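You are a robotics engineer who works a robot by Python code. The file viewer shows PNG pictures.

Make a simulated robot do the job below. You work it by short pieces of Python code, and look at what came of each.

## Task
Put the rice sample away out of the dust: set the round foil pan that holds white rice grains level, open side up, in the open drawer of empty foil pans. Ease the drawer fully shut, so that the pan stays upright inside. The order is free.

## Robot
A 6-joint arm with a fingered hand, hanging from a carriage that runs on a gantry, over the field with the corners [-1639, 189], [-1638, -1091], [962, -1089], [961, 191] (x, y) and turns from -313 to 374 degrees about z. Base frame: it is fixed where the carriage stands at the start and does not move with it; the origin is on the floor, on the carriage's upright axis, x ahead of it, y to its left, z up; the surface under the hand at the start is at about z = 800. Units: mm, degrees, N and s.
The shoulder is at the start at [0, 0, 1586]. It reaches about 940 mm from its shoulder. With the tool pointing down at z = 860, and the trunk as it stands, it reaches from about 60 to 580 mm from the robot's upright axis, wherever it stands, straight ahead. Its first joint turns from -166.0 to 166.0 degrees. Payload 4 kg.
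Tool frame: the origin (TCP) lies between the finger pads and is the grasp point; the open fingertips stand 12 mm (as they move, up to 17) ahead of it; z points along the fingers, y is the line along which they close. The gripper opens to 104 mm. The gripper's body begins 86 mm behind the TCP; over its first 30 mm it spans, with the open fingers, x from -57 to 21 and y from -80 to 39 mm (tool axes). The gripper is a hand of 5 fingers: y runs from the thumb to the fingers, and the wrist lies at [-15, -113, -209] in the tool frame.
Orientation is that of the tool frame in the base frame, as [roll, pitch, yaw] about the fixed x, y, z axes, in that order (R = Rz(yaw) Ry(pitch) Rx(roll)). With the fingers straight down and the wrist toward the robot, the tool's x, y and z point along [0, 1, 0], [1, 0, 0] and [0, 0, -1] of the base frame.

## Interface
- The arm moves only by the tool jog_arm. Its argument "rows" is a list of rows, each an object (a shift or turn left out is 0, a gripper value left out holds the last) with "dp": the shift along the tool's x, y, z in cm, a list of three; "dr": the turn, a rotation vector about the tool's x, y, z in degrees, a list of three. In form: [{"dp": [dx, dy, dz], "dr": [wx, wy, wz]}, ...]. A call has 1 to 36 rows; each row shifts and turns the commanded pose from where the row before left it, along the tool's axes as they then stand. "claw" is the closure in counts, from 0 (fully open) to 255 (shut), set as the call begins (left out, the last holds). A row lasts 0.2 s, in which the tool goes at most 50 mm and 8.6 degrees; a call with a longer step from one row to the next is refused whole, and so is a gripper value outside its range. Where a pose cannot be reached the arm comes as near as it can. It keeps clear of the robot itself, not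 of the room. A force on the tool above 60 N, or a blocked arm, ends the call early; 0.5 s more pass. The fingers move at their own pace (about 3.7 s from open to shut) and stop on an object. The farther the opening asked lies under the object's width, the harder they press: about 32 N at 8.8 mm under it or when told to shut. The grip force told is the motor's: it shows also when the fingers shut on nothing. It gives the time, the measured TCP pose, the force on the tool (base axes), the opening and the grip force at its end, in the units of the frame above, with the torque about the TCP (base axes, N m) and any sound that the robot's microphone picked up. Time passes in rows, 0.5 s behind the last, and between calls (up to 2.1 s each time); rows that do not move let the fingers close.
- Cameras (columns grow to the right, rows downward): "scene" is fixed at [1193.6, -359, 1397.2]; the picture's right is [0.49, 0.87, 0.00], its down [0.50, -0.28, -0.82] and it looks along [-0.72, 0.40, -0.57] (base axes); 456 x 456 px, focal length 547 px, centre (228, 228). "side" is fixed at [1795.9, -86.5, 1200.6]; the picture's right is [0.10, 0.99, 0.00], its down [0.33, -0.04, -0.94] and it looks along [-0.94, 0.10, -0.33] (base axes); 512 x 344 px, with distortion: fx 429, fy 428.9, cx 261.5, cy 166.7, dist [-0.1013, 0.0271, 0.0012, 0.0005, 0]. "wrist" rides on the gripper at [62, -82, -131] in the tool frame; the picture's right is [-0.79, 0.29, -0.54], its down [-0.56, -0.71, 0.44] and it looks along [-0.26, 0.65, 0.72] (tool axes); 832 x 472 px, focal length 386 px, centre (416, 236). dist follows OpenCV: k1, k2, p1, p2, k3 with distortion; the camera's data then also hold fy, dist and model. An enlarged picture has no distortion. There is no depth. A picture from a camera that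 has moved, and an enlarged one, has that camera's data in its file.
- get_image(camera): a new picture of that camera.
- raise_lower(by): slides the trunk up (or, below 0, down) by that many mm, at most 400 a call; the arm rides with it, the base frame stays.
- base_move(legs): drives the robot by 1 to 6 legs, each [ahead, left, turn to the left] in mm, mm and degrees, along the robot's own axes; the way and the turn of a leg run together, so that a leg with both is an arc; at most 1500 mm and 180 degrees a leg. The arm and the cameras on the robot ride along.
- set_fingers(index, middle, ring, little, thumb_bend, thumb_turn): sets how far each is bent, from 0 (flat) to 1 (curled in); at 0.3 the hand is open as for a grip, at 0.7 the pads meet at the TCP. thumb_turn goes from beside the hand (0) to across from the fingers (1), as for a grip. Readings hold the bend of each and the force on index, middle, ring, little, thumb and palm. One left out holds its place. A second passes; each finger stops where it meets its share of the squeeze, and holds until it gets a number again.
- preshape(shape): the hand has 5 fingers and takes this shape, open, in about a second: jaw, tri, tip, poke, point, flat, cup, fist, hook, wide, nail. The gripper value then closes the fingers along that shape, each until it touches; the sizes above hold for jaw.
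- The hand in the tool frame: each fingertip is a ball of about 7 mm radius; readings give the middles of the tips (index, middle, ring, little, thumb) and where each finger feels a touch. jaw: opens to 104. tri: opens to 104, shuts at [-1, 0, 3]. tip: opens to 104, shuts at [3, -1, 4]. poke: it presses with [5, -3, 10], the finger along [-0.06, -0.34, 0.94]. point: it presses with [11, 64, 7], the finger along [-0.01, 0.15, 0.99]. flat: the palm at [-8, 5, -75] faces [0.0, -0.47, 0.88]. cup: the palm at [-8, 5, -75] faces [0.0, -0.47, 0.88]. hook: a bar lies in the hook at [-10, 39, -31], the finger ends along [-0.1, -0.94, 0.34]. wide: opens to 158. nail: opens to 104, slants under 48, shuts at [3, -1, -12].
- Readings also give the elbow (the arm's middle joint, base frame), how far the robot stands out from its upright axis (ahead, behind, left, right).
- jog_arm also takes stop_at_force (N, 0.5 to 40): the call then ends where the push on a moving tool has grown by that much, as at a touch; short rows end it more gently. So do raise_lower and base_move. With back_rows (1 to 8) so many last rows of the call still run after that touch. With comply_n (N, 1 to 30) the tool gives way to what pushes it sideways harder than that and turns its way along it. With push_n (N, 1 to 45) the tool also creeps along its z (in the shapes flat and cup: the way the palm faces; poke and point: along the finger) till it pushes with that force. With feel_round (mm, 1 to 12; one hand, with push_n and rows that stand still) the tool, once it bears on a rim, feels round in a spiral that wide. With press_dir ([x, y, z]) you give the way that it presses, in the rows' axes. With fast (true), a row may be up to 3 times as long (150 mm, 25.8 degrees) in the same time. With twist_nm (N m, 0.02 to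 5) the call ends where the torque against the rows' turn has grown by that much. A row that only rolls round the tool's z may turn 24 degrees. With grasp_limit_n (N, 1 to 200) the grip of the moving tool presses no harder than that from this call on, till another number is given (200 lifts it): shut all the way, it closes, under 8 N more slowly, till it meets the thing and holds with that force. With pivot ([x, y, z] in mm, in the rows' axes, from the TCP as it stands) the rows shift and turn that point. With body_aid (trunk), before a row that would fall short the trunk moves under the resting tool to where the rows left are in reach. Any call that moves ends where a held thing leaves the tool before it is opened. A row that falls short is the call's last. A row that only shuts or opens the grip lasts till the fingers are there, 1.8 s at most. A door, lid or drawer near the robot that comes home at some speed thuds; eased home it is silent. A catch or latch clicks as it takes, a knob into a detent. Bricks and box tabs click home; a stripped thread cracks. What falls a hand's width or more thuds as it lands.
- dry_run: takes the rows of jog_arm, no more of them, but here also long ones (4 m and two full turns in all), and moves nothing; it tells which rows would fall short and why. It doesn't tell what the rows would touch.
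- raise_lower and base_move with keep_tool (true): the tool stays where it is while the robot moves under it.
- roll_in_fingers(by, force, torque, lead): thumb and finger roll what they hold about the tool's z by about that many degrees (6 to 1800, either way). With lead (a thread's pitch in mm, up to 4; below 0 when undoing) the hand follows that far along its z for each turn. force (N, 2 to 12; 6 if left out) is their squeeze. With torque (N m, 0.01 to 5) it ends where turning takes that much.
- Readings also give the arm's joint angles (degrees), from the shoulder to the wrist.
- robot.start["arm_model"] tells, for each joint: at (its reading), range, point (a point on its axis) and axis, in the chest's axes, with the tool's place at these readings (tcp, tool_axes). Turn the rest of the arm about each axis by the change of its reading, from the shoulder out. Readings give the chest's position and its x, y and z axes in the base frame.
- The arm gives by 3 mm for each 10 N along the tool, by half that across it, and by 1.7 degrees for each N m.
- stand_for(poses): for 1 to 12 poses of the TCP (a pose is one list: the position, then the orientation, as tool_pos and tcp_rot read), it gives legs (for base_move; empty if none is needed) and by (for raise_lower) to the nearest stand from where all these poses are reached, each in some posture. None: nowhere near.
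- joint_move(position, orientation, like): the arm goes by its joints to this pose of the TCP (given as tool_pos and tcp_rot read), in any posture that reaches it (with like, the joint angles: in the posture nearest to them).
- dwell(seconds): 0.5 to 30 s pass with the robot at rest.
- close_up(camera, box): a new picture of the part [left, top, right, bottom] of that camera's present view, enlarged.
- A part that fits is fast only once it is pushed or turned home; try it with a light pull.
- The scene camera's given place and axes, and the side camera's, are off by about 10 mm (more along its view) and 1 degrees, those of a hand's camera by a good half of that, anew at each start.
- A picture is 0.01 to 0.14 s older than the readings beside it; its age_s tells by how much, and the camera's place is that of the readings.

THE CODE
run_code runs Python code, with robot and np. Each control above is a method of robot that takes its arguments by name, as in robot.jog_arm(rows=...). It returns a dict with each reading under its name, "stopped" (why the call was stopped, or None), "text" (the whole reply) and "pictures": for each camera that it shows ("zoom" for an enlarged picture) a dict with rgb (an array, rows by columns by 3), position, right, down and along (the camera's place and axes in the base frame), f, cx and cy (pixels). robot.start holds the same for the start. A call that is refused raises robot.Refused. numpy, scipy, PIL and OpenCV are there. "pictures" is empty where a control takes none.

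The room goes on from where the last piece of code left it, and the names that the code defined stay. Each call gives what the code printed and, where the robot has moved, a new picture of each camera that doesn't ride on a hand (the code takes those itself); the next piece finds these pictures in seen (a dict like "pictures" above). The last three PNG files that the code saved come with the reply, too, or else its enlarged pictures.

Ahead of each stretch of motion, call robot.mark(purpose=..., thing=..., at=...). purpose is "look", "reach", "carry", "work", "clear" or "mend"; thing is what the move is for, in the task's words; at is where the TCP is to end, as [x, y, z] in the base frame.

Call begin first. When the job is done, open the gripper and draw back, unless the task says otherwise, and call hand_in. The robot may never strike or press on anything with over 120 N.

Request:
begin()

```text
The code runs in /workdir/runs/start0.
time_s: 0.0
tool_pos: [282.4, 386.7, 1010.5]
tcp_rot: [-180.0, 0.0, 90.1]
ft_force: [0.2, -0.1, 0.5]
moment: [-0.02, 0.0, 0.02]
finger_gap: 103.6
gripper_force: 0.1
shape: jaw
bend: [0.3, 0.3, 0.3, 0.3, 0.3, 0.98]
finger forces: [0.0, 0.0, 0.1, 0.0, 0.0, 0.0]
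fingertips: [[11.0, 58.0, 1.8], [-10.4, 59.4, 4.6], [-30.7, 58.7, -0.2], [-55.0, 55.5, -18.5], [-0.1, -58.8, 1.6]]
joint angles: [-76.3, 16.5, 0.0, 77.9, 82.2, -53.9, -7.3]
elbow: [35.6, 139.5, 1236.7]
trunk travel left (down, up): [-536.0, 62.0]
robot x, y, heading: [-0.4, 2.4, 0.1]
stands out: [359.0, 94.0, 466.0, 94.0]
chest position: [-0.5, -0.2, 1586.0]
chest axes: [[1.0, 0.0, 0.0], [0.0, 1.0, 0.0], [0.0, 0.0, 1.0]]
at 0 s; pictures: scene, side
```

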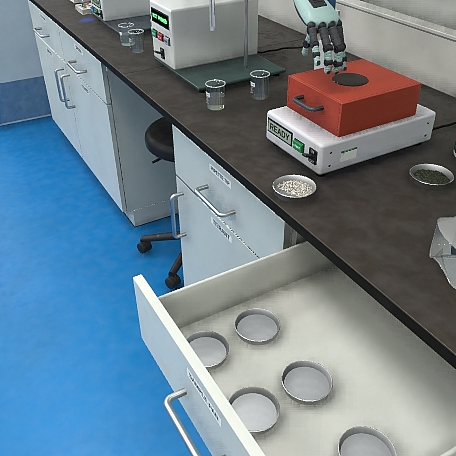

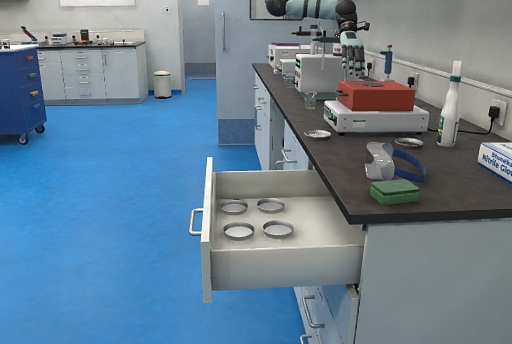

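```python
from PIL import Image
import json
print(robot.start.keys())
print(robot.start['arm_model'])
for k,v in robot.start['pictures'].items():
    print(k,{a:b for a,b in v.items() if a!='rgb'})
def save(p,name,scale=1):
    im=Image.fromarray(p['rgb'])
    if scale!=1: im=im.resize((int(im.width*scale),int(im.height*scale)),Image.LANCZOS)
    im.save(name)
w0=robot.get_image(camera='wrist')['pictures']['wrist']
print({a:b for a,b in w0.items() if a!='rgb'})
save(w0,'w0.png')
sc0=robot.start['pictures']['scene']; sd0=robot.start['pictures']['side']
save(sc0,'sc0.png',2);save(sd0,'sd0.png',2)
```

```text
dict_keys(['stopped', 'text', 'time_s', 'tool_pos', 'tcp_rot', 'ft_force', 'moment', 'finger_gap', 'gripper_force', 'shape', 'bend', 'finger forces', 'fingertips', 'joint angles', 'elbow', 'trunk travel left (down, up)', 'robot x, y, heading', 'stands out', 'chest position', 'chest axes', 'pictures', 'arm_model'])
{'at': [-76.33, 16.53, 0.0, 77.91, 82.19, -53.87, -7.3], 'range': [[-164.0, 164.0], [-66.0, 124.0], [0.0, 0.0], [2.0, 147.0], [-84.0, 84.0], [-115.0, 115.0], [-172.0, 172.0]], 'point': [[0.0, 0.0, 102.8], [0.0, 0.0, 0.0], [7.6, 31.2, -108.1], [33.8, 138.9, -349.7], [92.4, 380.0, -368.0], [170.2, 371.9, -367.2], [212.3, 372.0, -423.1]], 'axis': [[0.0, 0.0, -1.0], [0.9717, -0.2364, 0.0], [0.0, 0.0, 0.0], [0.9717, -0.2364, 0.0], [0.0183, 0.0753, -0.997], [-0.1014, -0.9919, -0.0768], [0.6012, 0.0004, -0.7991]], 'slides': [False, False, False, False, False, False, False], 'tcp': [283.5, 387.1, -576.5], 'tool_axes': [[-0.0002, 1.0, 0.0004], [1.0, 0.0002, -0.0007], [-0.0007, 0.0004, -1.0]]}
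scene {'position': array([1193.6, -359. , 1397.2]), 'right': array([0.4876, 0.8731, 0.    ]), 'down': array([ 0.4998, -0.2791, -0.8199]), 'along': array([-0.7158,  0.3998, -0.5725]), 'f': 546.8, 'cx': 228.0, 'cy': 228.0, 'age_s': 0.063}
wrist {'position': array([ 200.7,  449.4, 1141.1]), 'right': array([ 0.2911, -0.7889,  0.5412]), 'down': array([-0.7056, -0.5591, -0.4355]), 'along': array([ 0.6461, -0.2551, -0.7193]), 'f': 385.9, 'cx': 416.0, 'cy': 236.0, 'age_s': 0.038}
side {'position': array([1795.9,  -86.5, 1200.6]), 'right': array([0.1047, 0.9945, 0.    ]), 'down': array([ 0.3329, -0.035 , -0.9423]), 'along': array([-0.9371,  0.0986, -0.3348]), 'f': 429.0, 'cx': 261.5, 'cy': 166.7, 'fy': 428.9, 'dist': array([-0.1013,  0.0271,  0.0012,  0.0005,  0.    ]), 'model': 'radial', 'age_s': 0.059}
{'position': array([ 200.7,  449.4, 1141.1]), 'right': array([ 0.2911, -0.7889,  0.5412]), 'down': array([-0.7056, -0.5591, -0.4355]), 'along': array([ 0.6461, -0.2551, -0.7193]), 'f': 385.9, 'cx': 416.0, 'cy': 236.0, 'age_s': 0.038}
at 0 s; pictures: w0.png, sc0.png, sd0.png
```

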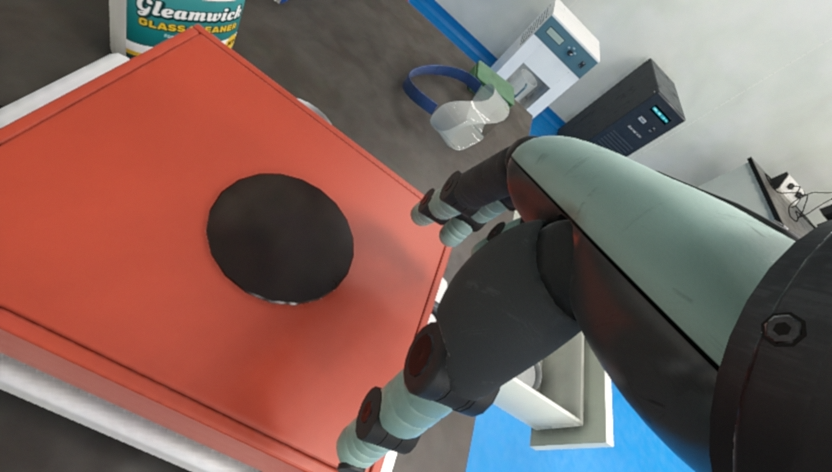

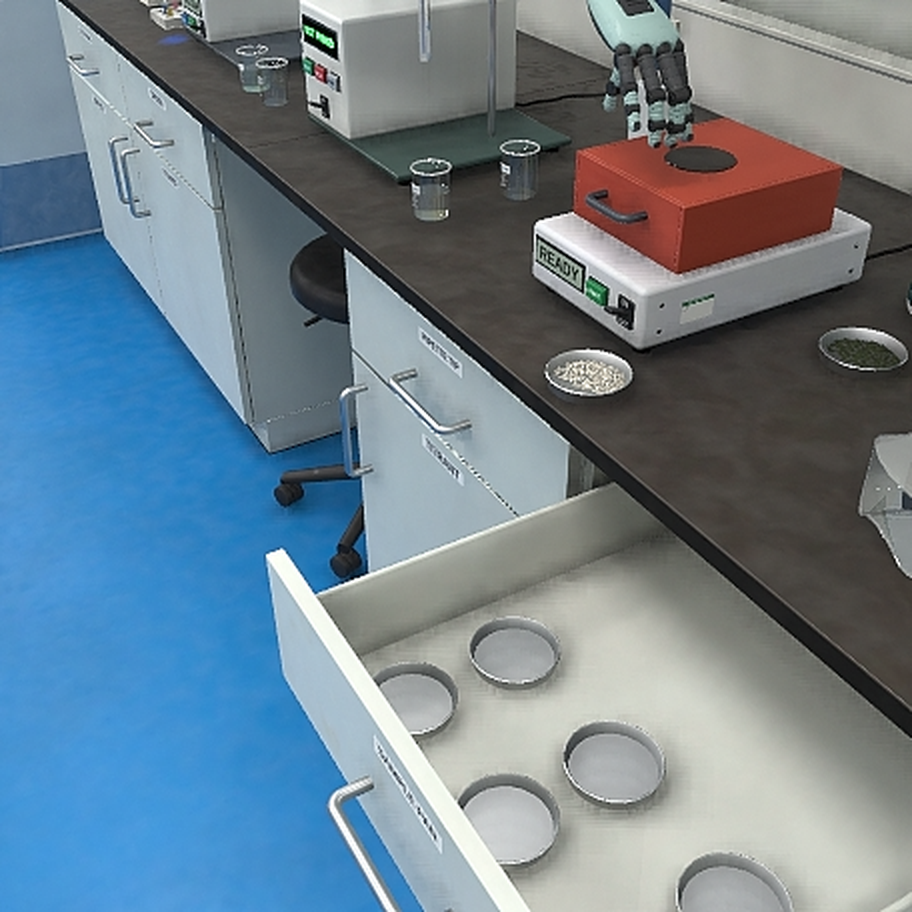

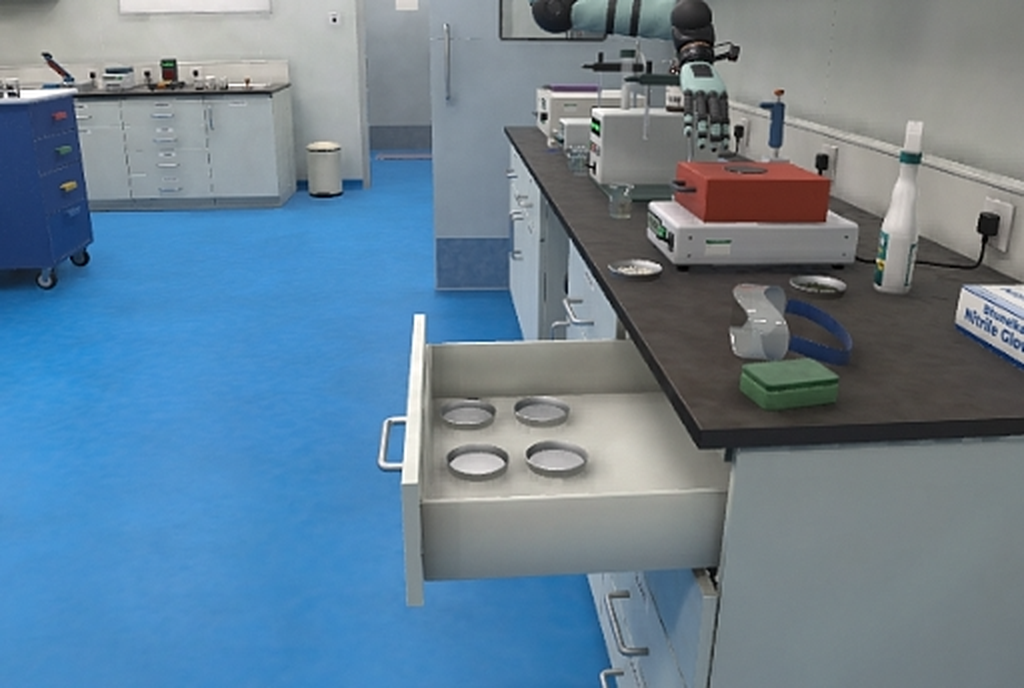

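```python
def zoom(cam,box,name):
    z=robot.close_up(camera=cam,box=box)['pictures']['zoom']
    save(z,name); print(name,z['rgb'].shape,{a:b for a,b in z.items() if a!='rgb'})
    return z
z1=zoom('scene',[255,147,335,227],'z1.png')
z2=zoom('side',[288,104,348,164],'z2.png')
z3=zoom('scene',[376,135,456,215],'z3.png')
```

```text
z1.png (456, 456, 3) {'position': array([1193.6, -359. , 1397.2]), 'right': array([0.4876, 0.8731, 0.    ]), 'down': array([ 0.4998, -0.2791, -0.8199]), 'along': array([-0.7158,  0.3998, -0.5725]), 'f': 3116.8, 'cx': -153.9, 'cy': 461.7, 'age_s': 0.063}
z2.png (346, 512, 3) {'position': array([1795.9,  -86.5, 1200.6]), 'right': array([0.1047, 0.9945, 0.    ]), 'down': array([ 0.3329, -0.035 , -0.9423]), 'along': array([-0.9371,  0.0986, -0.3348]), 'f': 2452.2, 'cx': -68.7, 'cy': 360.9, 'age_s': 0.059}
z3.png (456, 456, 3) {'position': array([1193.6, -359. , 1397.2]), 'right': array([0.4876, 0.8731, 0.    ]), 'down': array([ 0.4998, -0.2791, -0.8199]), 'along': array([-0.7158,  0.3998, -0.5725]), 'f': 3116.8, 'cx': -843.6, 'cy': 530.1, 'age_s': 0.063}
at 0 s; pictures: z1.png, z2.png, z3.png
```

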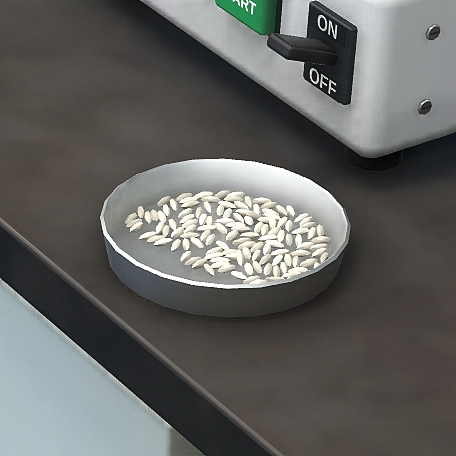

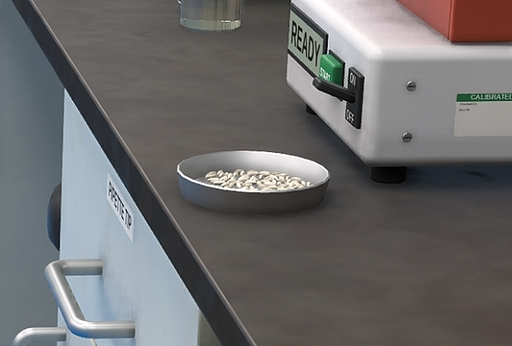

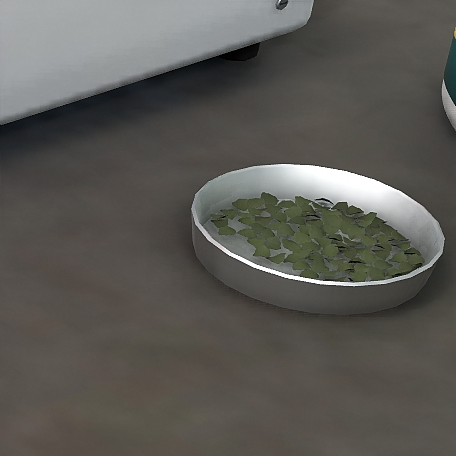

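```python
import cv2
from scipy.spatial.transform import Rotation as Rot
def ray(p,u,v):
    if 'dist' in p:
        K=np.array([[p['f'],0,p['cx']],[0,p['fy'],p['cy']],[0,0,1]])
        x,y=cv2.undistortPoints(np.array([[[u,v]]],float),K,np.array(p['dist']))[0,0]
    else:
        x=(u-p['cx'])/p['f'];y=(v-p['cy'])/p['f']
    d=np.array(p['along'])+x*np.array(p['right'])+y*np.array(p['down'])
    return np.array(p['position'],float),d/np.linalg.norm(d)
def onz(p,u,v,z):
    o,d=ray(p,u,v);return o+d*(z-o[2])/d[2]
def tri(*obs):
    A=np.zeros((3,3));b=np.zeros(3);R=[]
    for p,u,v in obs:
        o,d=ray(p,u,v);M=np.eye(3)-np.outer(d,d);A+=M;b+=M@o;R.append((o,M))
    X=np.linalg.solve(A,b)
    return X.round(1),[round(float(np.linalg.norm(M@(X-o))),1) for o,M in R]
def proj(p,X):
    d=np.array(X,float)-p['position']
    z=d@p['along'];x=d@p['right']/z;y=d@p['down']/z
    if 'dist' in p:
        k1,k2,p1,p2,k3=p['dist'];r2=x*x+y*y;s=1+k1*r2+k2*r2*r2
        x,y=x*s+2*p1*x*y+p2*(r2+2*x*x),y*s+p1*(r2+2*y*y)+2*p2*x*y
    return np.stack([p['cx']+p['f']*x,p['cy']+p.get('fy',p['f'])*y],-1)
print(tri((z1,226,223),(z2,253,172)))
for z in (800,810,815,820): print(z,onz(z1,226,223,z),onz(z2,253,172,z),np.linalg.norm(onz(z1,101,215,z)-onz(z1,351,229,z)))
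z4=zoom('scene',[120,230,346,456],'z4.png')
z5=zoom('side',[175,150,385,310],'z5.png')
z6=zoom('side',[280,0,460,150],'z6.png')
```

```text
(array([388.1, 255. , 808.9]), [3.5, 3.5])
800 [379.71873033 259.15748673 800.        ] [346.03104098 267.58088631 800.        ] 93.57051710012804
810 [393.34701682 248.80655762 810.        ] [382.2234763 258.7421223 810.       ] 92.00369665303951
815 [400.16116007 243.63109306 815.        ] [400.31969396 254.32274029 815.        ] 91.22028642949513
820 [406.97530332 238.4556285  820.        ] [418.41591162 249.90335829 820.        ] 90.43687620595085
z4.png (456, 456, 3) {'position': array([1193.6, -359. , 1397.2]), 'right': array([0.4876, 0.8731, 0.    ]), 'down': array([ 0.4998, -0.2791, -0.8199]), 'along': array([-0.7158,  0.3998, -0.5725]), 'f': 1103.3, 'cx': 217.9, 'cy': -4.0, 'age_s': 0.063}
z5.png (346, 512, 3) {'position': array([1795.9,  -86.5, 1200.6]), 'right': array([0.1047, 0.9945, 0.    ]), 'down': array([ 0.3329, -0.035 , -0.9423]), 'along': array([-0.9371,  0.0986, -0.3348]), 'f': 910.6, 'cx': 215.7, 'cy': 35.8, 'age_s': 0.059}
z6.png (346, 512, 3) {'position': array([1795.9,  -86.5, 1200.6]), 'right': array([0.1047, 0.9945, 0.    ]), 'down': array([ 0.3329, -0.035 , -0.9423]), 'along': array([-0.9371,  0.0986, -0.3348]), 'f': 947.9, 'cx': 8.1, 'cy': 382.5, 'age_s': 0.059}
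at 0 s; pictures: z4.png, z5.png, z6.png
```

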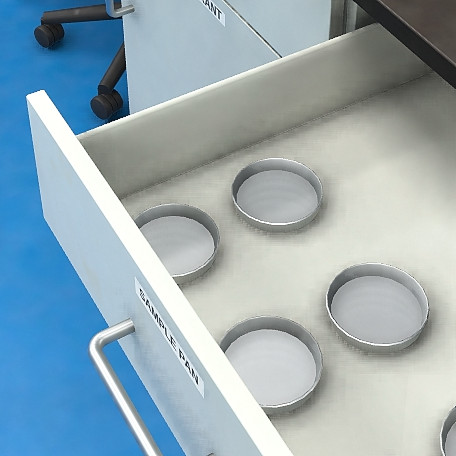

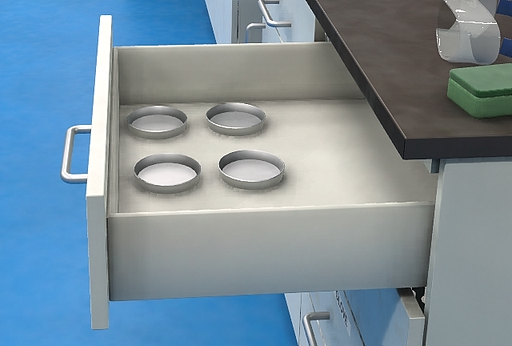

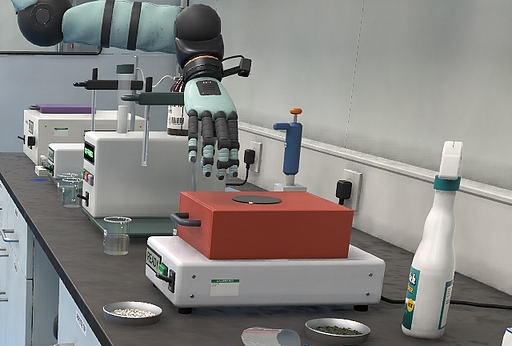

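```python
print('panA',tri((z4,277,191),(z5,236,114)))
print('panB',tri((z4,175,240),(z5,157,118)))
print('panC',tri((z4,377,304),(z5,251,164)))
print('panD',tri((z4,270,362),(z5,167,169)))
print('front top far outer',tri((z4,27,95),(z5,100,15)))
print('front top far inner',tri((z4,43,90),(z5,111,15)))
print('far wall top @front',tri((z4,77,136),(z5,113,47)))
print('handle far corner',tri((z4,95,343),(z5,70,130)))
for z in (640,660,680): print('panE',onz(sc0,367,448,z))
print('bench edge',onz(sc0,290,220,800),onz(sc0,456,355,800),onz(sc0,100,59,800))
print('bench edge side',onz(z5,405,139,800),onz(z5,312,0,800),onz(z2,254,346,800),onz(z2,27,0,800))
z7=zoom('scene',[285,10,365,90],'z7.png')
z8=zoom('side',[325,30,385,90],'z8.png')
z9=zoom('scene',[255,40,445,230],'z9.png')
def Rt(r): return Rot.from_euler('xyz',r,degrees=True).as_matrix()
s=robot.start
R0=Rt(s['tcp_rot']);tips=np.array(s['fingertips'])@R0.T+s['tool_pos']
print(tips,proj(z7,tips),proj(z8,tips),proj(w0,tips))
```

```text
panA (array([542.5,  73.6, 623.3]), [3.6, 3.6])
panB (array([555.9, -46.3, 629.2]), [2.8, 2.8])
panC (array([704.4,  75.1, 623.7]), [1.7, 1.7])
panD (array([711.7, -39.1, 626.3]), [1.8, 1.8])
front top far outer (array([ 434.8, -129.7,  752.2]), [5.9, 5.9])
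front top far inner (array([ 432.9, -113.2,  750.5]), [6.5, 6.5])
far wall top @front (array([ 475.6, -105.5,  717. ]), [0.7, 0.7])
handle far corner (array([ 649.6, -167.5,  661. ]), [1.1, 1.1])
panE [865.70823478  68.49063313 640.        ]
panE [874.36887306  57.1992799  660.        ]
panE [883.02951133  45.90792668 680.        ]
bench edge [482.05336227 176.8046729  800.        ] [883.30869142 188.18371641 800.        ] [-648.78920568  168.17695923  800.        ]
bench edge side [999.76107947 186.89858247 800.        ] [532.40740668 189.50868966 800.        ] [669.42816336 193.10791797 800.        ] [-209.99711672  204.70527437  800.        ]
z7.png (456, 456, 3) {'position': array([1193.6, -359. , 1397.2]), 'right': array([0.4876, 0.8731, 0.    ]), 'down': array([ 0.4998, -0.2791, -0.8199]), 'along': array([-0.7158,  0.3998, -0.5725]), 'f': 3116.8, 'cx': -324.9, 'cy': 1242.6, 'age_s': 0.063}
z8.png (346, 512, 3) {'position': array([1795.9,  -86.5, 1200.6]), 'right': array([0.1047, 0.9945, 0.    ]), 'down': array([ 0.3329, -0.035 , -0.9423]), 'along': array([-0.9371,  0.0986, -0.3348]), 'f': 2380.4, 'cx': -270.4, 'cy': 773.9, 'age_s': 0.059}
z9.png (456, 456, 3) {'position': array([1193.6, -359. , 1397.2]), 'right': array([0.4876, 0.8731, 0.    ]), 'down': array([ 0.4998, -0.2791, -0.8199]), 'along': array([-0.7158,  0.3998, -0.5725]), 'f': 1312.3, 'cx': -64.8, 'cy': 451.2, 'age_s': 0.063}
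[[ 340.38071305  397.80121229 1008.7       ]
 [ 341.81806094  376.40368835 1005.9       ]
 [ 341.15349218  356.10249753 1010.7       ]
 [ 337.99590853  331.79694949 1029.        ]
 [ 223.60026409  386.49737484 1008.9       ]] [[346.73145812 366.7961574 ]
 [301.78827277 385.43399861]
 [257.26806162 381.36513105]
 [202.23855543 339.53772054]
 [131.63844502 281.63418769]] [[260.59687792 256.73933101]
 [227.36967275 262.10048428]
 [195.58478569 254.53135561]
 [157.53929735 224.21183725]
 [189.04949873 233.97523476]] [[434.86793732 212.59175306]
 [463.52016982 236.2216725 ]
 [497.34222659 254.24044228]
 [555.52919809 270.25619961]
 [369.24939582 470.6755945 ]]
at 0 s; pictures: z7.png, z8.png, z9.png
```

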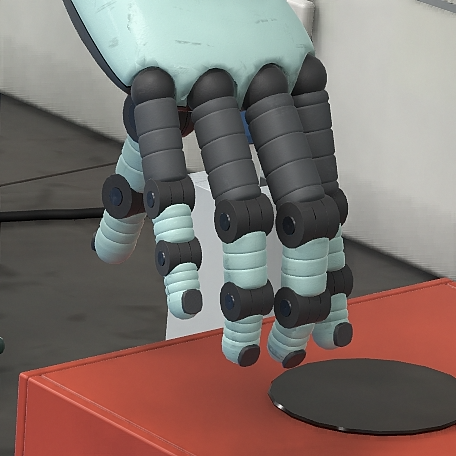

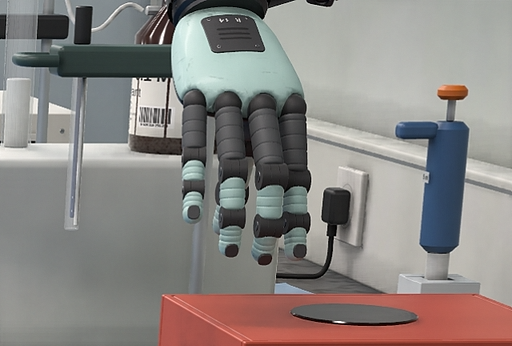

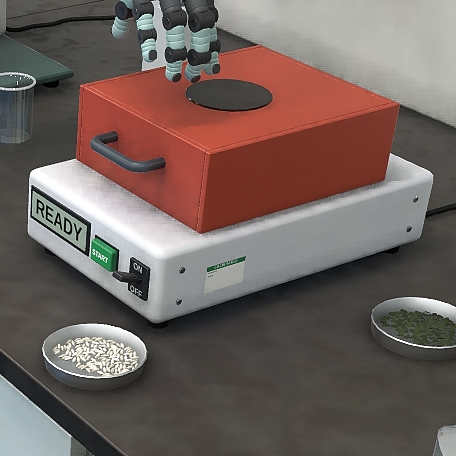

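```python
z10=zoom('side',[318,70,438,150],'z10.png')
z11=zoom('scene',[260,95,350,185],'z11.png')
z12=zoom('scene',[330,50,445,165],'z12.png')
for n,z in (('z10',z10),('z11',z11),('z12',z12)): save(z,n+'.png',2)
```

```text
z10.png (346, 512, 3) {'position': array([1795.9,  -86.5, 1200.6]), 'right': array([0.1047, 0.9945, 0.    ]), 'down': array([ 0.3329, -0.035 , -0.9423]), 'along': array([-0.9371,  0.0986, -0.3348]), 'f': 1773.2, 'cx': -233.9, 'cy': 411.8, 'age_s': 0.059}
z11.png (456, 456, 3) {'position': array([1193.6, -359. , 1397.2]), 'right': array([0.4876, 0.8731, 0.    ]), 'down': array([ 0.4998, -0.2791, -0.8199]), 'along': array([-0.7158,  0.3998, -0.5725]), 'f': 2770.5, 'cx': -162.1, 'cy': 673.9, 'age_s': 0.063}
z12.png (456, 456, 3) {'position': array([1193.6, -359. , 1397.2]), 'right': array([0.4876, 0.8731, 0.    ]), 'down': array([ 0.4998, -0.2791, -0.8199]), 'along': array([-0.7158,  0.3998, -0.5725]), 'f': 2168.2, 'cx': -404.5, 'cy': 705.8, 'age_s': 0.063}
at 0 s; pictures: z10.png, z11.png, z12.png
```

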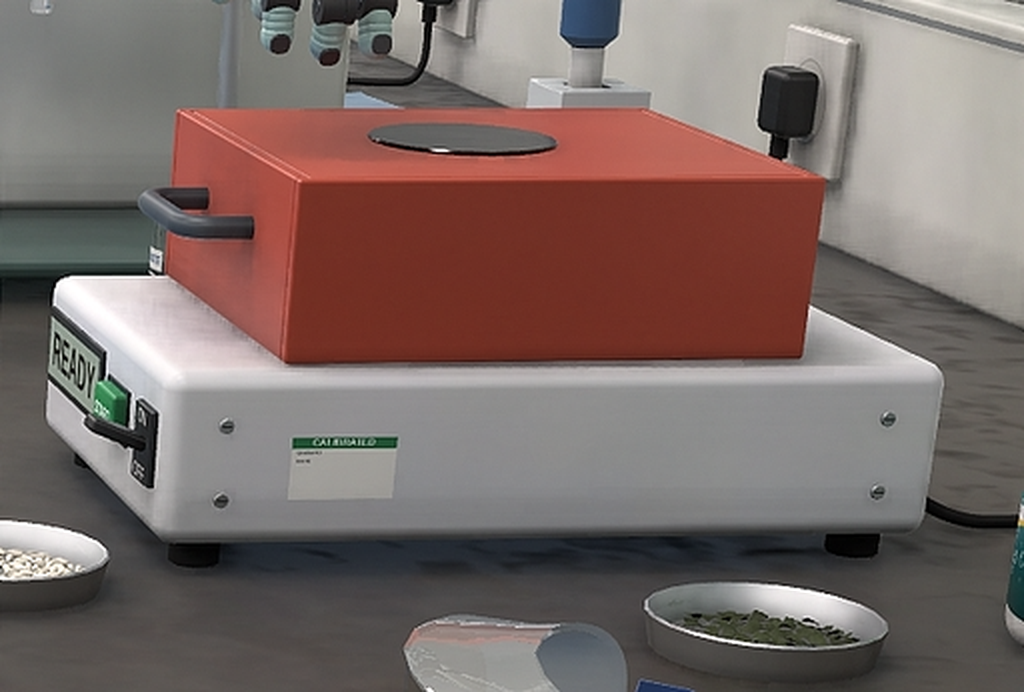

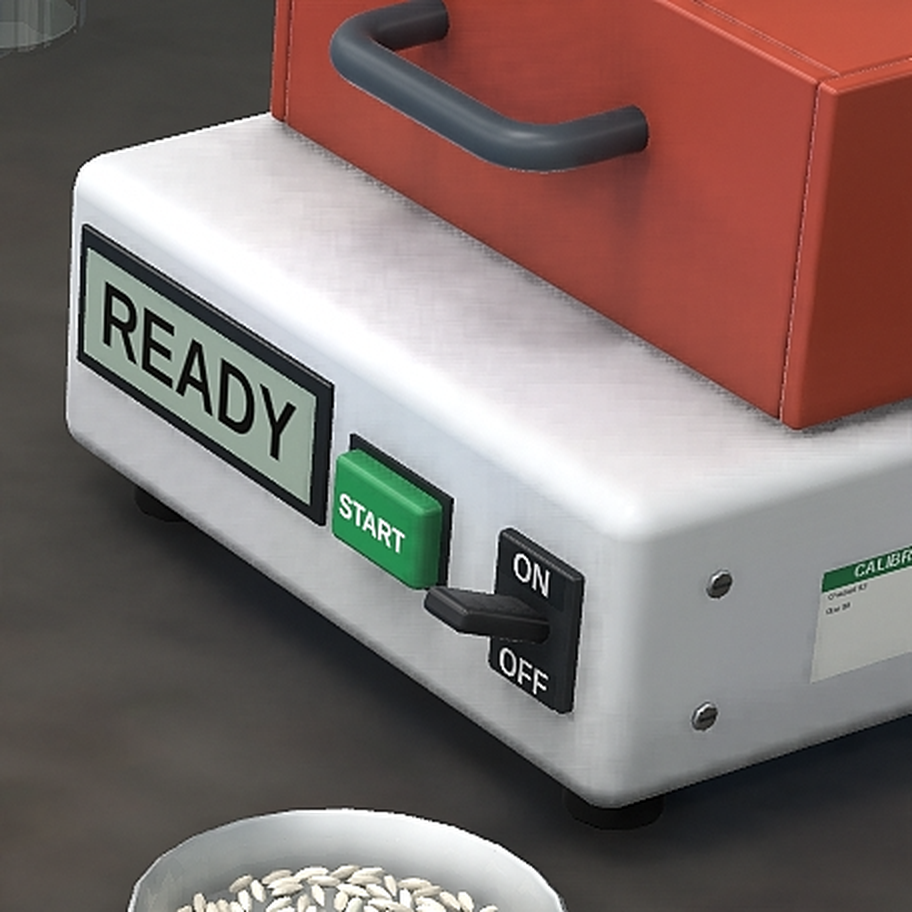

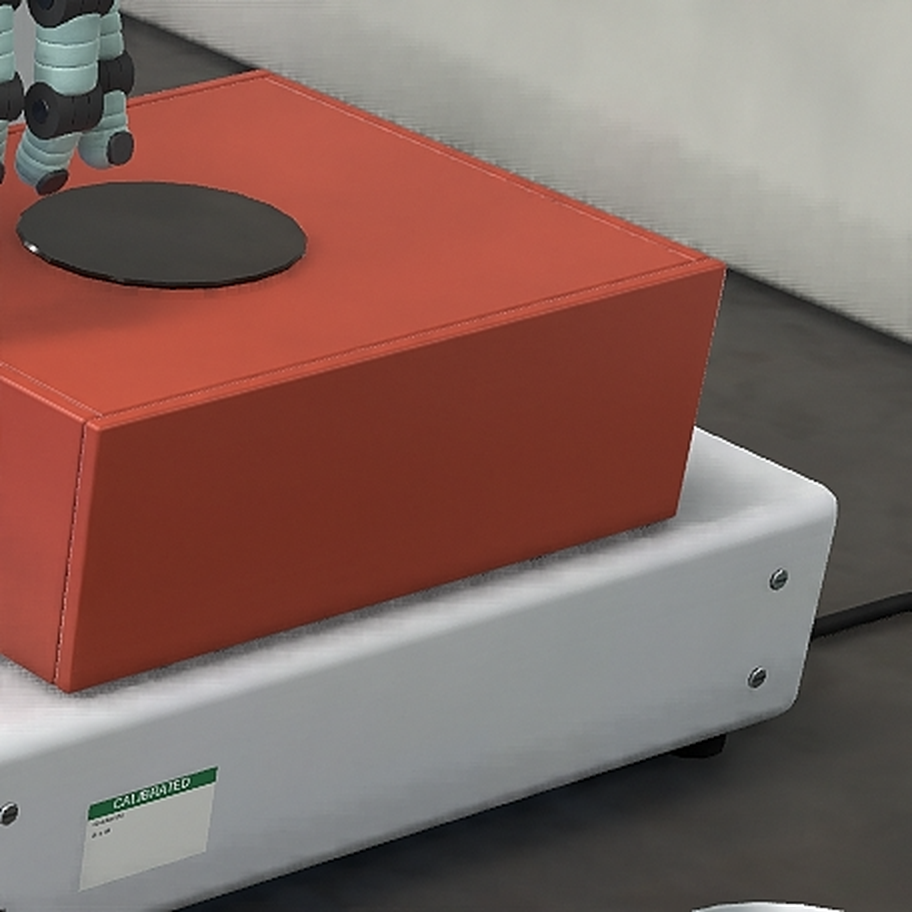

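```python
z13=zoom('side',[175,150,290,245],'z13.png')
z14=zoom('scene',[125,265,245,385],'z14.png')
z15=zoom('scene',[150,346,260,456],'z15.png')
for n,z in (('z13',z13),('z14',z14),('z15',z15)): save(z,n+'.png',2)
```

```text
z13.png (346, 512, 3) {'position': array([1795.9,  -86.5, 1200.6]), 'right': array([0.1047, 0.9945, 0.    ]), 'down': array([ 0.3329, -0.035 , -0.9423]), 'along': array([-0.9371,  0.0986, -0.3348]), 'f': 1549.5, 'cx': 361.5, 'cy': 60.7, 'age_s': 0.059}
z14.png (456, 456, 3) {'position': array([1193.6, -359. , 1397.2]), 'right': array([0.4876, 0.8731, 0.    ]), 'down': array([ 0.4998, -0.2791, -0.8199]), 'along': array([-0.7158,  0.3998, -0.5725]), 'f': 2077.9, 'cx': 391.4, 'cy': -140.6, 'age_s': 0.063}
z15.png (456, 456, 3) {'position': array([1193.6, -359. , 1397.2]), 'right': array([0.4876, 0.8731, 0.    ]), 'down': array([ 0.4998, -0.2791, -0.8199]), 'along': array([-0.7158,  0.3998, -0.5725]), 'f': 2266.8, 'cx': 323.3, 'cy': -489.2, 'age_s': 0.063}
at 0 s; pictures: z13.png, z14.png, z15.png
```

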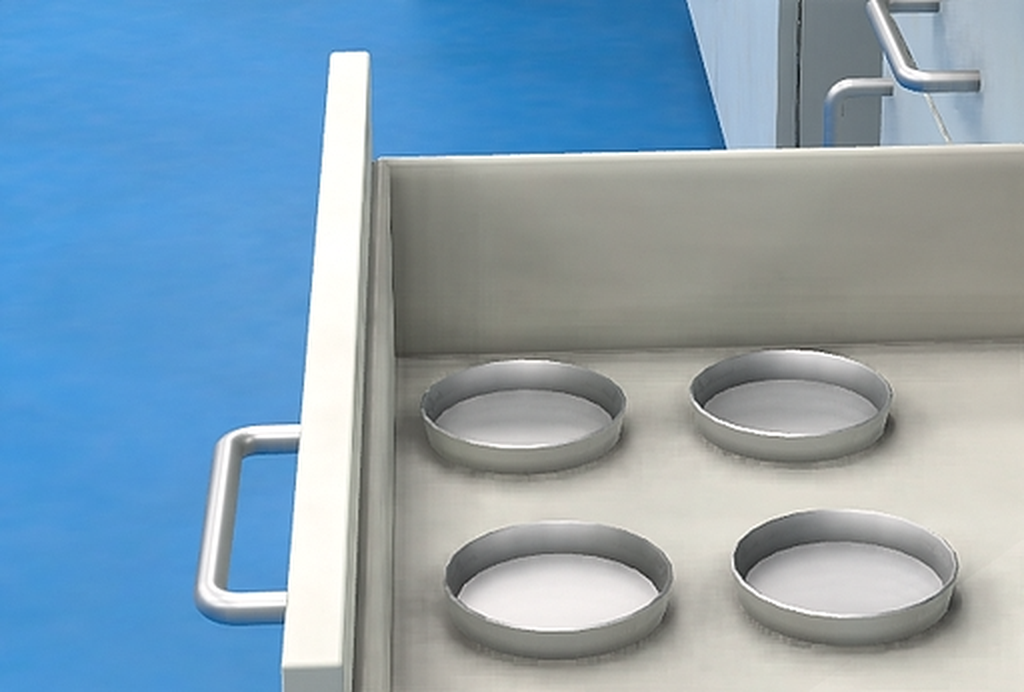

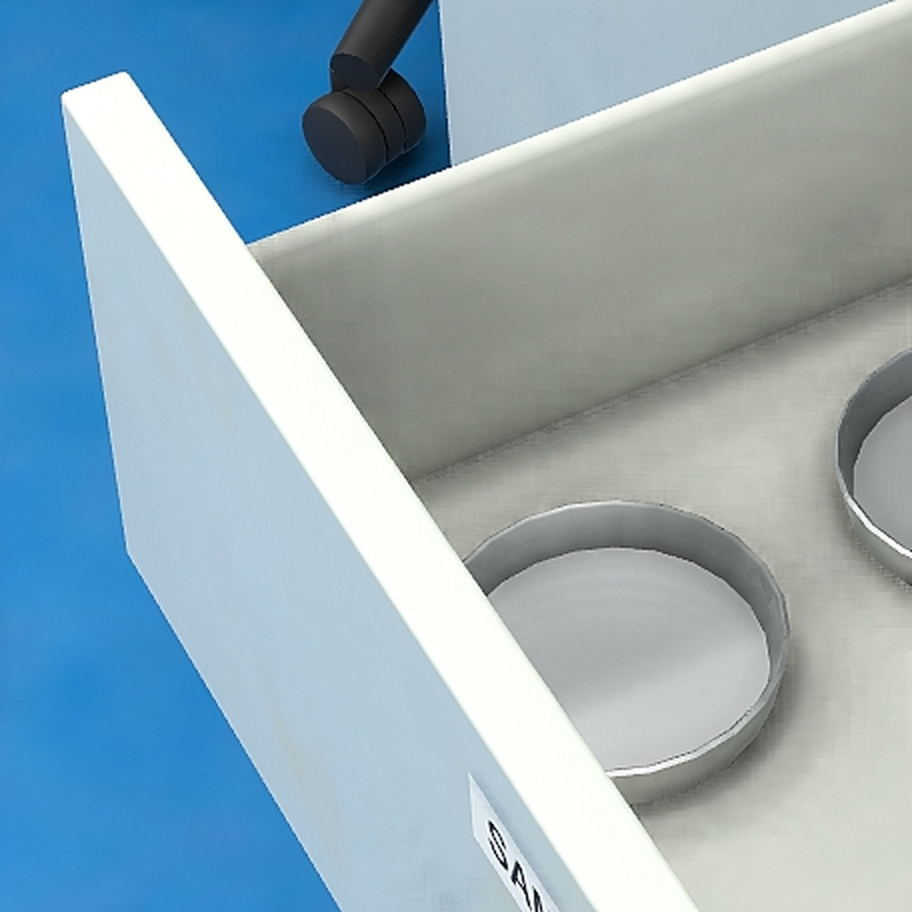

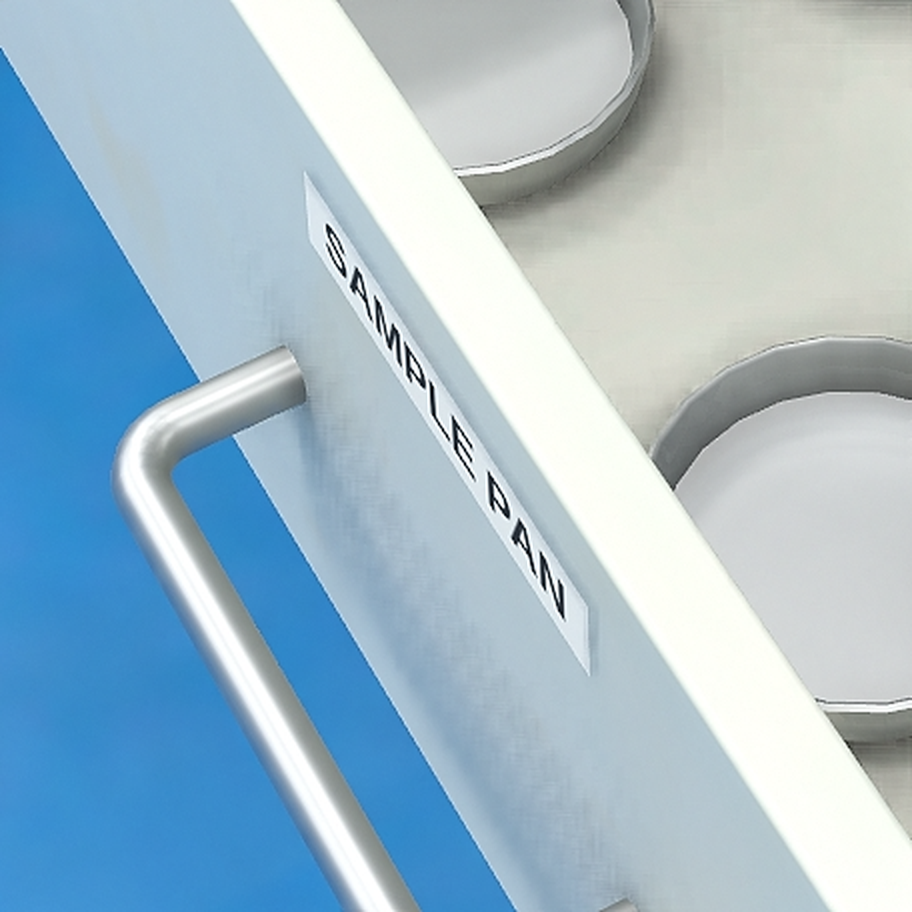

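```python
from scipy.optimize import least_squares
for z in (sc0,z1,z3,z4,z7,z9,z11,z12,z14,z15): z['cam']='scene'
for z in (sd0,z2,z5,z6,z8,z10,z13): z['cam']='side'
w0['cam']='wrist'
CAL={c:np.zeros(6) for c in ('scene','side','wrist')}
def cor(p,cal=None):
    c=(cal or CAL)[p['cam']]
    M=np.stack([p['right'],p['down'],p['along']],1)
    q=dict(p);q['position']=np.array(p['position'])+M@c[:3]
    M2=M@Rot.from_rotvec(c[3:],degrees=True).as_matrix()
    q['right'],q['down'],q['along']=M2.T
    return q
OBS={
'rice':[(z1,226,223),(z2,253,172)],
'leaf':[(z3,318,225),(z10,766/2,616/2)],
'panA':[(z4,277,191),(z13,791/2,393/2)],
'panC':[(z4,377,304),(z13,845/2,563/2)],
'fto':[(z14,62/2,95/2),(z13,331/2,52/2)],
'fti':[(z14,126/2,71/2),(z13,369/2,52/2)],
'hc':[(z15,140/2,460/2),(z13,234/2,441/2)],
's1':[(z11,719/2,584/2),(z10,226/2,426/2)],
's2':[(z11,705/2,716/2),(z10,221/2,500/2)],
's3':[(z12,779/2,579/2),(z10,888/2,419/2)],
's4':[(z12,757/2,678/2),(z10,877/2,492/2)],
'r1':[(z12,98/2,428/2),(z10,300/2,181/2)],
'r2':[(z12,726/2,265/2),(z10,824/2,178/2),(w0,198,25)],
'r3':[(z12,260/2,69/2),(z10,648/2,108/2)],
'r4':[(z9,80,85),(z10,178/2,109/2)],
'r1b':[(z12,71/2,692/2),(z10,286/2,363/2)],
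'r2b':[(z12,676/2,516/2),(z10,803/2,358/2)],
'disk':[(z12,162/2,233/2),(z10,462/2,138/2),(w0,280,237)],
'sw':[(z11,440/2,606/2),(z10,90/2,422/2)],
'rh':[(z11,520/2,146/2),(z10,178/2,224/2)],
}
KNOWN=[(tips[0],z7,333,332),(tips[1],z7,287,352),(tips[2],z7,241,348),(tips[3],z7,184,300),(tips[4],z7,112,246),
(tips[0],z8,296,248),(tips[1],z8,263,254),(tips[2],z8,230,247),(tips[3],z8,192,211)]
def BA():
    names=list(OBS)
    X0=np.concatenate([np.zeros(18)]+[tri(*OBS[n])[0] for n in names])
    def unpack(x): return {c:x[6*i:6*i+6] for i,c in enumerate(CAL)},{n:x[18+3*i:21+3*i] for i,n in enumerate(names)}
    def res(x):
        cal,P=unpack(x);r=[]
        for c in cal:
            k=0.6 if c=='wrist' else 1
            r+=list(cal[c]/(k*np.array([6,6,10,.6,.6,.6])))
        for n in names:
            for p,u,v in OBS[n]: r+=list((proj(cor(p,cal),P[n])-[u,v])/1.2)
        for X,p,u,v in KNOWN: r+=list((proj(cor(p,cal),X)-[u,v])/4)
        for a,b in (('r1','r2'),('r2','r3'),('r3','r4'),('s1','s3'),('s2','s4'),('panA','panC'),('rice','leaf'),('r1b','r2b')): r.append((P[a][2]-P[b][2])/0.7)
        for a,b in (('r1','r1b'),('r2','r2b'),('s1','s2'),('s3','s4')): r+=list((P[a][:2]-P[b][:2])/0.7)
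        return np.array(r)
    sol=least_squares(res,X0)
    cal,P=unpack(sol.x);print('cost',sol.cost)
    return cal,P
CAL,P=BA()
np.set_printoptions(precision=2,suppress=True)
print(CAL)
for n in P: print(n,P[n])
zr=P['rice'][2]
print('dia',np.linalg.norm(onz(cor(z1),101,215,zr)-onz(cor(z1),351,229,zr)),np.linalg.norm(onz(cor(z2),177,168,zr)-onz(cor(z2),330,175,zr)))
print('bench edge',onz(cor(z1),0,218,800),onz(cor(z1),281,456,800))
print('bench edge side',onz(cor(z5),405,139,800),onz(cor(z2),254,346,800),onz(cor(z2),27,0,800))
print(proj(cor(w0),tips))
```

```text
cost 12.43392278757286
{'scene': array([ 0.52,  0.93,  3.21, -0.4 ,  0.09,  0.81]), 'side': array([-2.97,  0.65,  7.99, -0.25, -0.42, -0.8 ]), 'wrist': array([  3.78,   1.02, -11.2 ,   0.18,  -0.03,  -0.05])}
rice [419.71 233.32 815.5 ]
leaf [527.92 509.57 815.29]
panA [554.19  62.9  622.7 ]
panC [712.67  65.79 622.65]
fto [ 443.91 -136.97  748.36]
fti [ 442.27 -119.95  747.4 ]
hc [ 653.27 -172.94  655.35]
s1 [413.3  326.17 864.57]
s2 [413.29 326.28 833.78]
s3 [412.69 605.84 864.62]
s4 [412.67 605.75 833.66]
r1 [402.68 351.73 961.78]
r2 [402.91 569.17 961.8 ]
r3 [210.65 572.11 961.7 ]
r4 [211.8  353.16 961.77]
r1b [402.92 352.06 888.5 ]
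r2b [402.94 569.5  888.53]
disk [305.89 453.15 962.95]
sw [385.23 276.89 860.13]
rh [344.31 320.35 935.49]
dia 89.43237999421113 89.32544175048503
bench edge [353.54 179.47 800.  ] [530.35 178.13 800.  ]
bench edge side [1000.8   176.29  800.  ] [679.21 177.49 800.  ] [-163.3   175.81  800.  ]
[[427.1  213.16]
 [454.57 235.62]
 [486.72 252.76]
 [541.37 267.87]
 [362.32 450.13]]
at 0 s; pictures: none, as the robot has not moved
```

```python
w1=zoom('wrist',[470,320,650,460],'w1.png');w1['cam']='wrist'
z16=zoom('scene',[320,320,456,456],'z16.png');z16['cam']='scene';save(z16,'z16.png',2)
z17=zoom('side',[190,215,380,344],'z17.png');z17['cam']='side';save(z17,'z17.png',2)
for X in ([865,-48,622],[865,68,622],[910,-48,622],[865,-93,622]): print(X,proj(cor(w1),X),proj(cor(z17),X)*2)
print('B',onz(cor(z13),523/2,404/2,622.7),'D',onz(cor(z13),559/2,575/2,622.7))
print('front near top',onz(cor(z13),281/2,668/2,748),onz(cor(z13),342/2,667/2,748))
print('far wall floor',onz(cor(z13),396/2,356/2,607),onz(cor(z14),420/2,484/2,607))
```

```text
w1.png (472, 832, 3) {'position': array([ 200.7,  449.4, 1141.1]), 'right': array([ 0.29, -0.79,  0.54]), 'down': array([-0.71, -0.56, -0.44]), 'along': array([ 0.65, -0.26, -0.72]), 'f': 1301.2, 'cx': -69.5, 'cy': -283.2, 'age_s': 0.038}
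z16.png (456, 456, 3) {'position': array([1193.6, -359. , 1397.2]), 'right': array([0.49, 0.87, 0.  ]), 'down': array([ 0.5 , -0.28, -0.82]), 'along': array([-0.72,  0.4 , -0.57]), 'f': 1833.4, 'cx': -308.5, 'cy': -308.5, 'age_s': 0.063}
z17.png (346, 512, 3) {'position': array([1795.9,  -86.5, 1200.6]), 'right': array([0.1 , 0.99, 0.  ]), 'down': array([ 0.33, -0.04, -0.94]), 'along': array([-0.94,  0.1 , -0.33]), 'f': 1114.2, 'cx': 193.2, 'cy': -125.6, 'age_s': 0.059}
[865, -48, 622] [ 347.6  -231.24] [278.3  226.62]
[865, 68, 622] [ 230.4  -322.44] [519.03 216.73]
[910, -48, 622] [ 352.69 -275.28] [282.98 279.56]
[865, -93, 622] [ 391.12 -197.38] [183.62 230.51]
B [556.98 -55.03 622.7 ] D [714.4  -46.19 622.7 ]
front near top [ 998.58 -137.2   748.  ] [ 999.31 -119.83  748.  ]
far wall floor [ 466.85 -111.01  607.  ] [473.93 -66.12 607.  ]
at 0 s; pictures: w1.png, z16.png, z17.png
```

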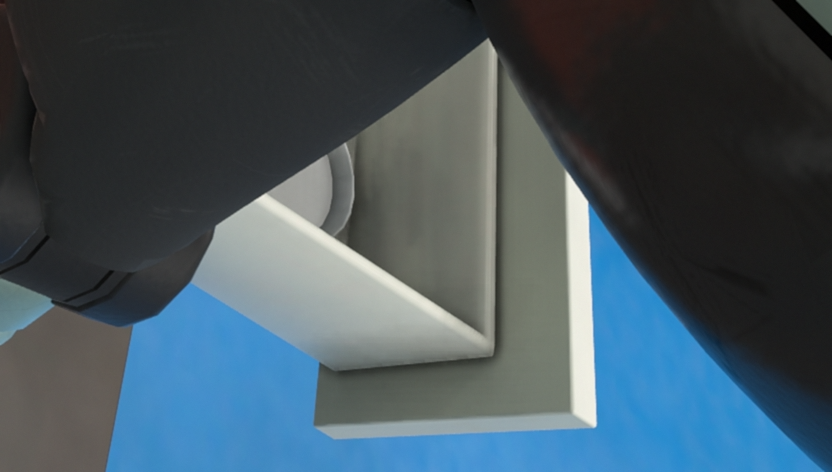

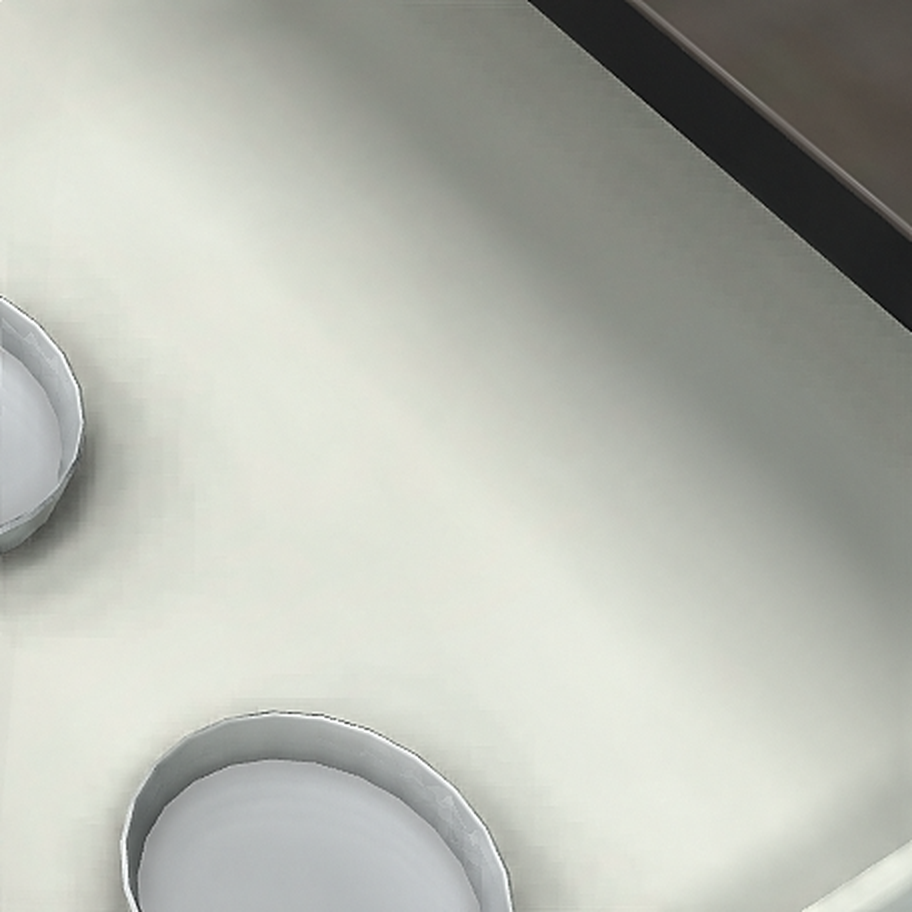

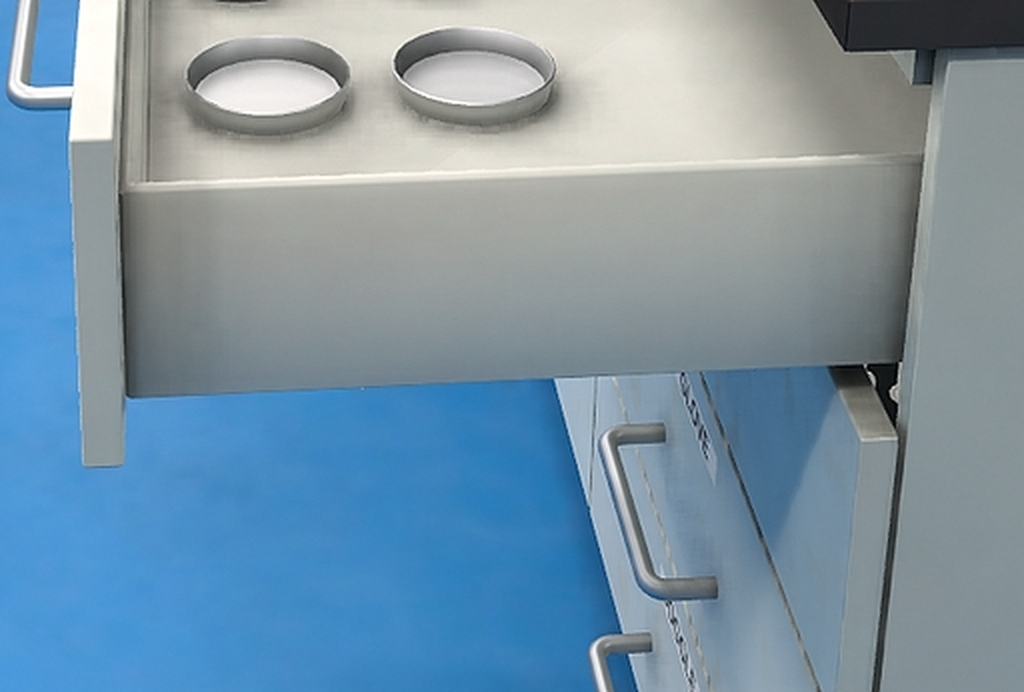

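```python
OBS['fto'].append((w1,596,426));OBS['fti'].append((w1,574,415))
CAL,P=BA();print(CAL);print({k:P[k] for k in ('rice','sw','fto','hc','panA','panC','r1','rh')})
def Rdown(a,tilt=0):
    a=np.radians(a);y=np.array([np.cos(a),np.sin(a),0]);z=np.array([0,0,-1.]);x=np.cross(y,z)
    return np.stack([x,y,z],1)@Rot.from_euler('x',-tilt,degrees=True).as_matrix()
def eul(R): return list(Rot.from_matrix(R).as_euler('xyz',degrees=True))
Mw=R0.T@np.stack([w0['right'],w0['down'],w0['along']],1);pw=R0.T@(w0['position']-s['tool_pos'])
def wcam(p,R):
    q=dict(w0);q['position']=p+R@pw;q['right'],q['down'],q['along']=(R@Mw).T;return q
for a in (25,30,35,40):
  for z in (870,900):
    q=cor(wcam(np.array([420,233,z]),Rdown(a)))
    print(a,z,proj(q,[865,-48,615]),proj(q,[865,70,615]),proj(q,[714,-46,615]),proj(q,P['rice']))
def mkrows(poses,p,R):
    rows=[]
    for p2,R2 in poses:
        rows.append({'dp':[float(v) for v in R.T@(p2-p)/10],'dr':[float(v) for v in Rot.from_matrix(R.T@R2).as_rotvec(degrees=True)]})
        p,R=p2,R2
    return rows
from math import comb
def bez(ctrl,Ra,Rb,n,r0=0,r1=1):
    ctrl=np.array(ctrl,float);m=len(ctrl)-1
    t=np.linspace(0,1,400);C=sum(comb(m,i)*((1-t)**(m-i)*t**i)[:,None]*ctrl[i] for i in range(m+1))
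    L=np.r_[0,np.cumsum(np.linalg.norm(np.diff(C,axis=0),axis=1))];L/=L[-1]
    rv=Rot.from_matrix(Ra.T@Rb).as_rotvec();out=[]
    for k in range(1,n+1):
        u=k/n;u=u*u*(3-2*u);w=np.clip((u-r0)/(r1-r0),0,1)
        out.append((np.array([np.interp(u,L,C[:,j]) for j in range(3)]),Ra@Rot.from_rotvec(rv*w).as_matrix()))
    return out
def pose(r): return np.array(r['tool_pos'],float),Rt(r['tcp_rot'])
p,R=pose(s)
path=bez([p,[360,290,1020],[420,233,1020],[420,233,960],[420,233,875]],R,Rdown(33),14,0,.8)
for q,_ in path: print(q)
rows=mkrows(path,p,R)
print(robot.dry_run(rows=rows+[{'dp':[0,0,6.0]}])['text'])
```

```text
cost 14.645613854640573
{'scene': array([ 0.78,  1.06,  3.64, -0.39,  0.09,  0.77]), 'side': array([-2.54,  1.26,  8.8 , -0.23, -0.42, -0.87]), 'wrist': array([  3.84,   0.22, -13.71,   0.03,   0.36,  -0.31])}
{'rice': array([419.81, 233.49, 815.53]), 'sw': array([385.23, 277.05, 860.1 ]), 'fto': array([ 442.94, -136.05,  746.91]), 'hc': array([ 652.93, -172.29,  654.61]), 'panA': array([554.  ,  63.49, 622.39]), 'panC': array([712.48,  66.44, 622.34]), 'r1': array([402.96, 351.58, 961.94]), 'rh': array([344.39, 320.36, 935.5 ])}
25 870 [584.45 349.06] [542.89 292.86] [553.12 411.65] [357.18 338.95]
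25 900 [569.81 352.86] [529.64 298.4 ] [536.96 413.81] [335.72 350.79]
30 870 [593.66 377.26] [553.06 316.01] [557.44 439.44] [357.22 338.88]
30 900 [578.28 380.26] [539.24 320.92] [540.58 440.6 ] [335.76 350.73]
35 870 [602.02 407.43] [562.42 340.48] [560.52 469.07] [357.27 338.82]
35 900 [585.83 409.52] [547.99 344.7 ] [542.9  469.09] [335.8  350.67]
40 870 [609.46 439.84] [570.94 366.42] [562.21 500.74] [357.32 338.76]
40 900 [592.39 440.88] [555.84 369.88] [543.8  499.44] [335.85 350.61]
[ 285.19  383.23 1010.84]
[ 293.06  373.54 1011.74]
[ 305.27  358.76 1012.97]
[ 321.11  340.   1014.08]
[ 339.85  318.41 1014.32]
[ 360.64  295.15 1012.31]
[ 382.23  271.77 1005.45]
[401.62 251.45 989.33]
[413.58 239.33 963.43]
[418.28 234.67 935.68]
[419.67 233.31 911.19]
[419.97 233.03 891.98]
[420.   233.   879.47]
[420. 233. 875.]
every row is in reach
fingertips at the last pose, as now bent (base frame): [[463.0, 274.0, 811.0], [476.0, 257.0, 810.0], [487.0, 239.0, 814.0], [497.0, 217.0, 832.0], [371.0, 201.0, 812.0]]
at 0 s; pictures: scene, side
```

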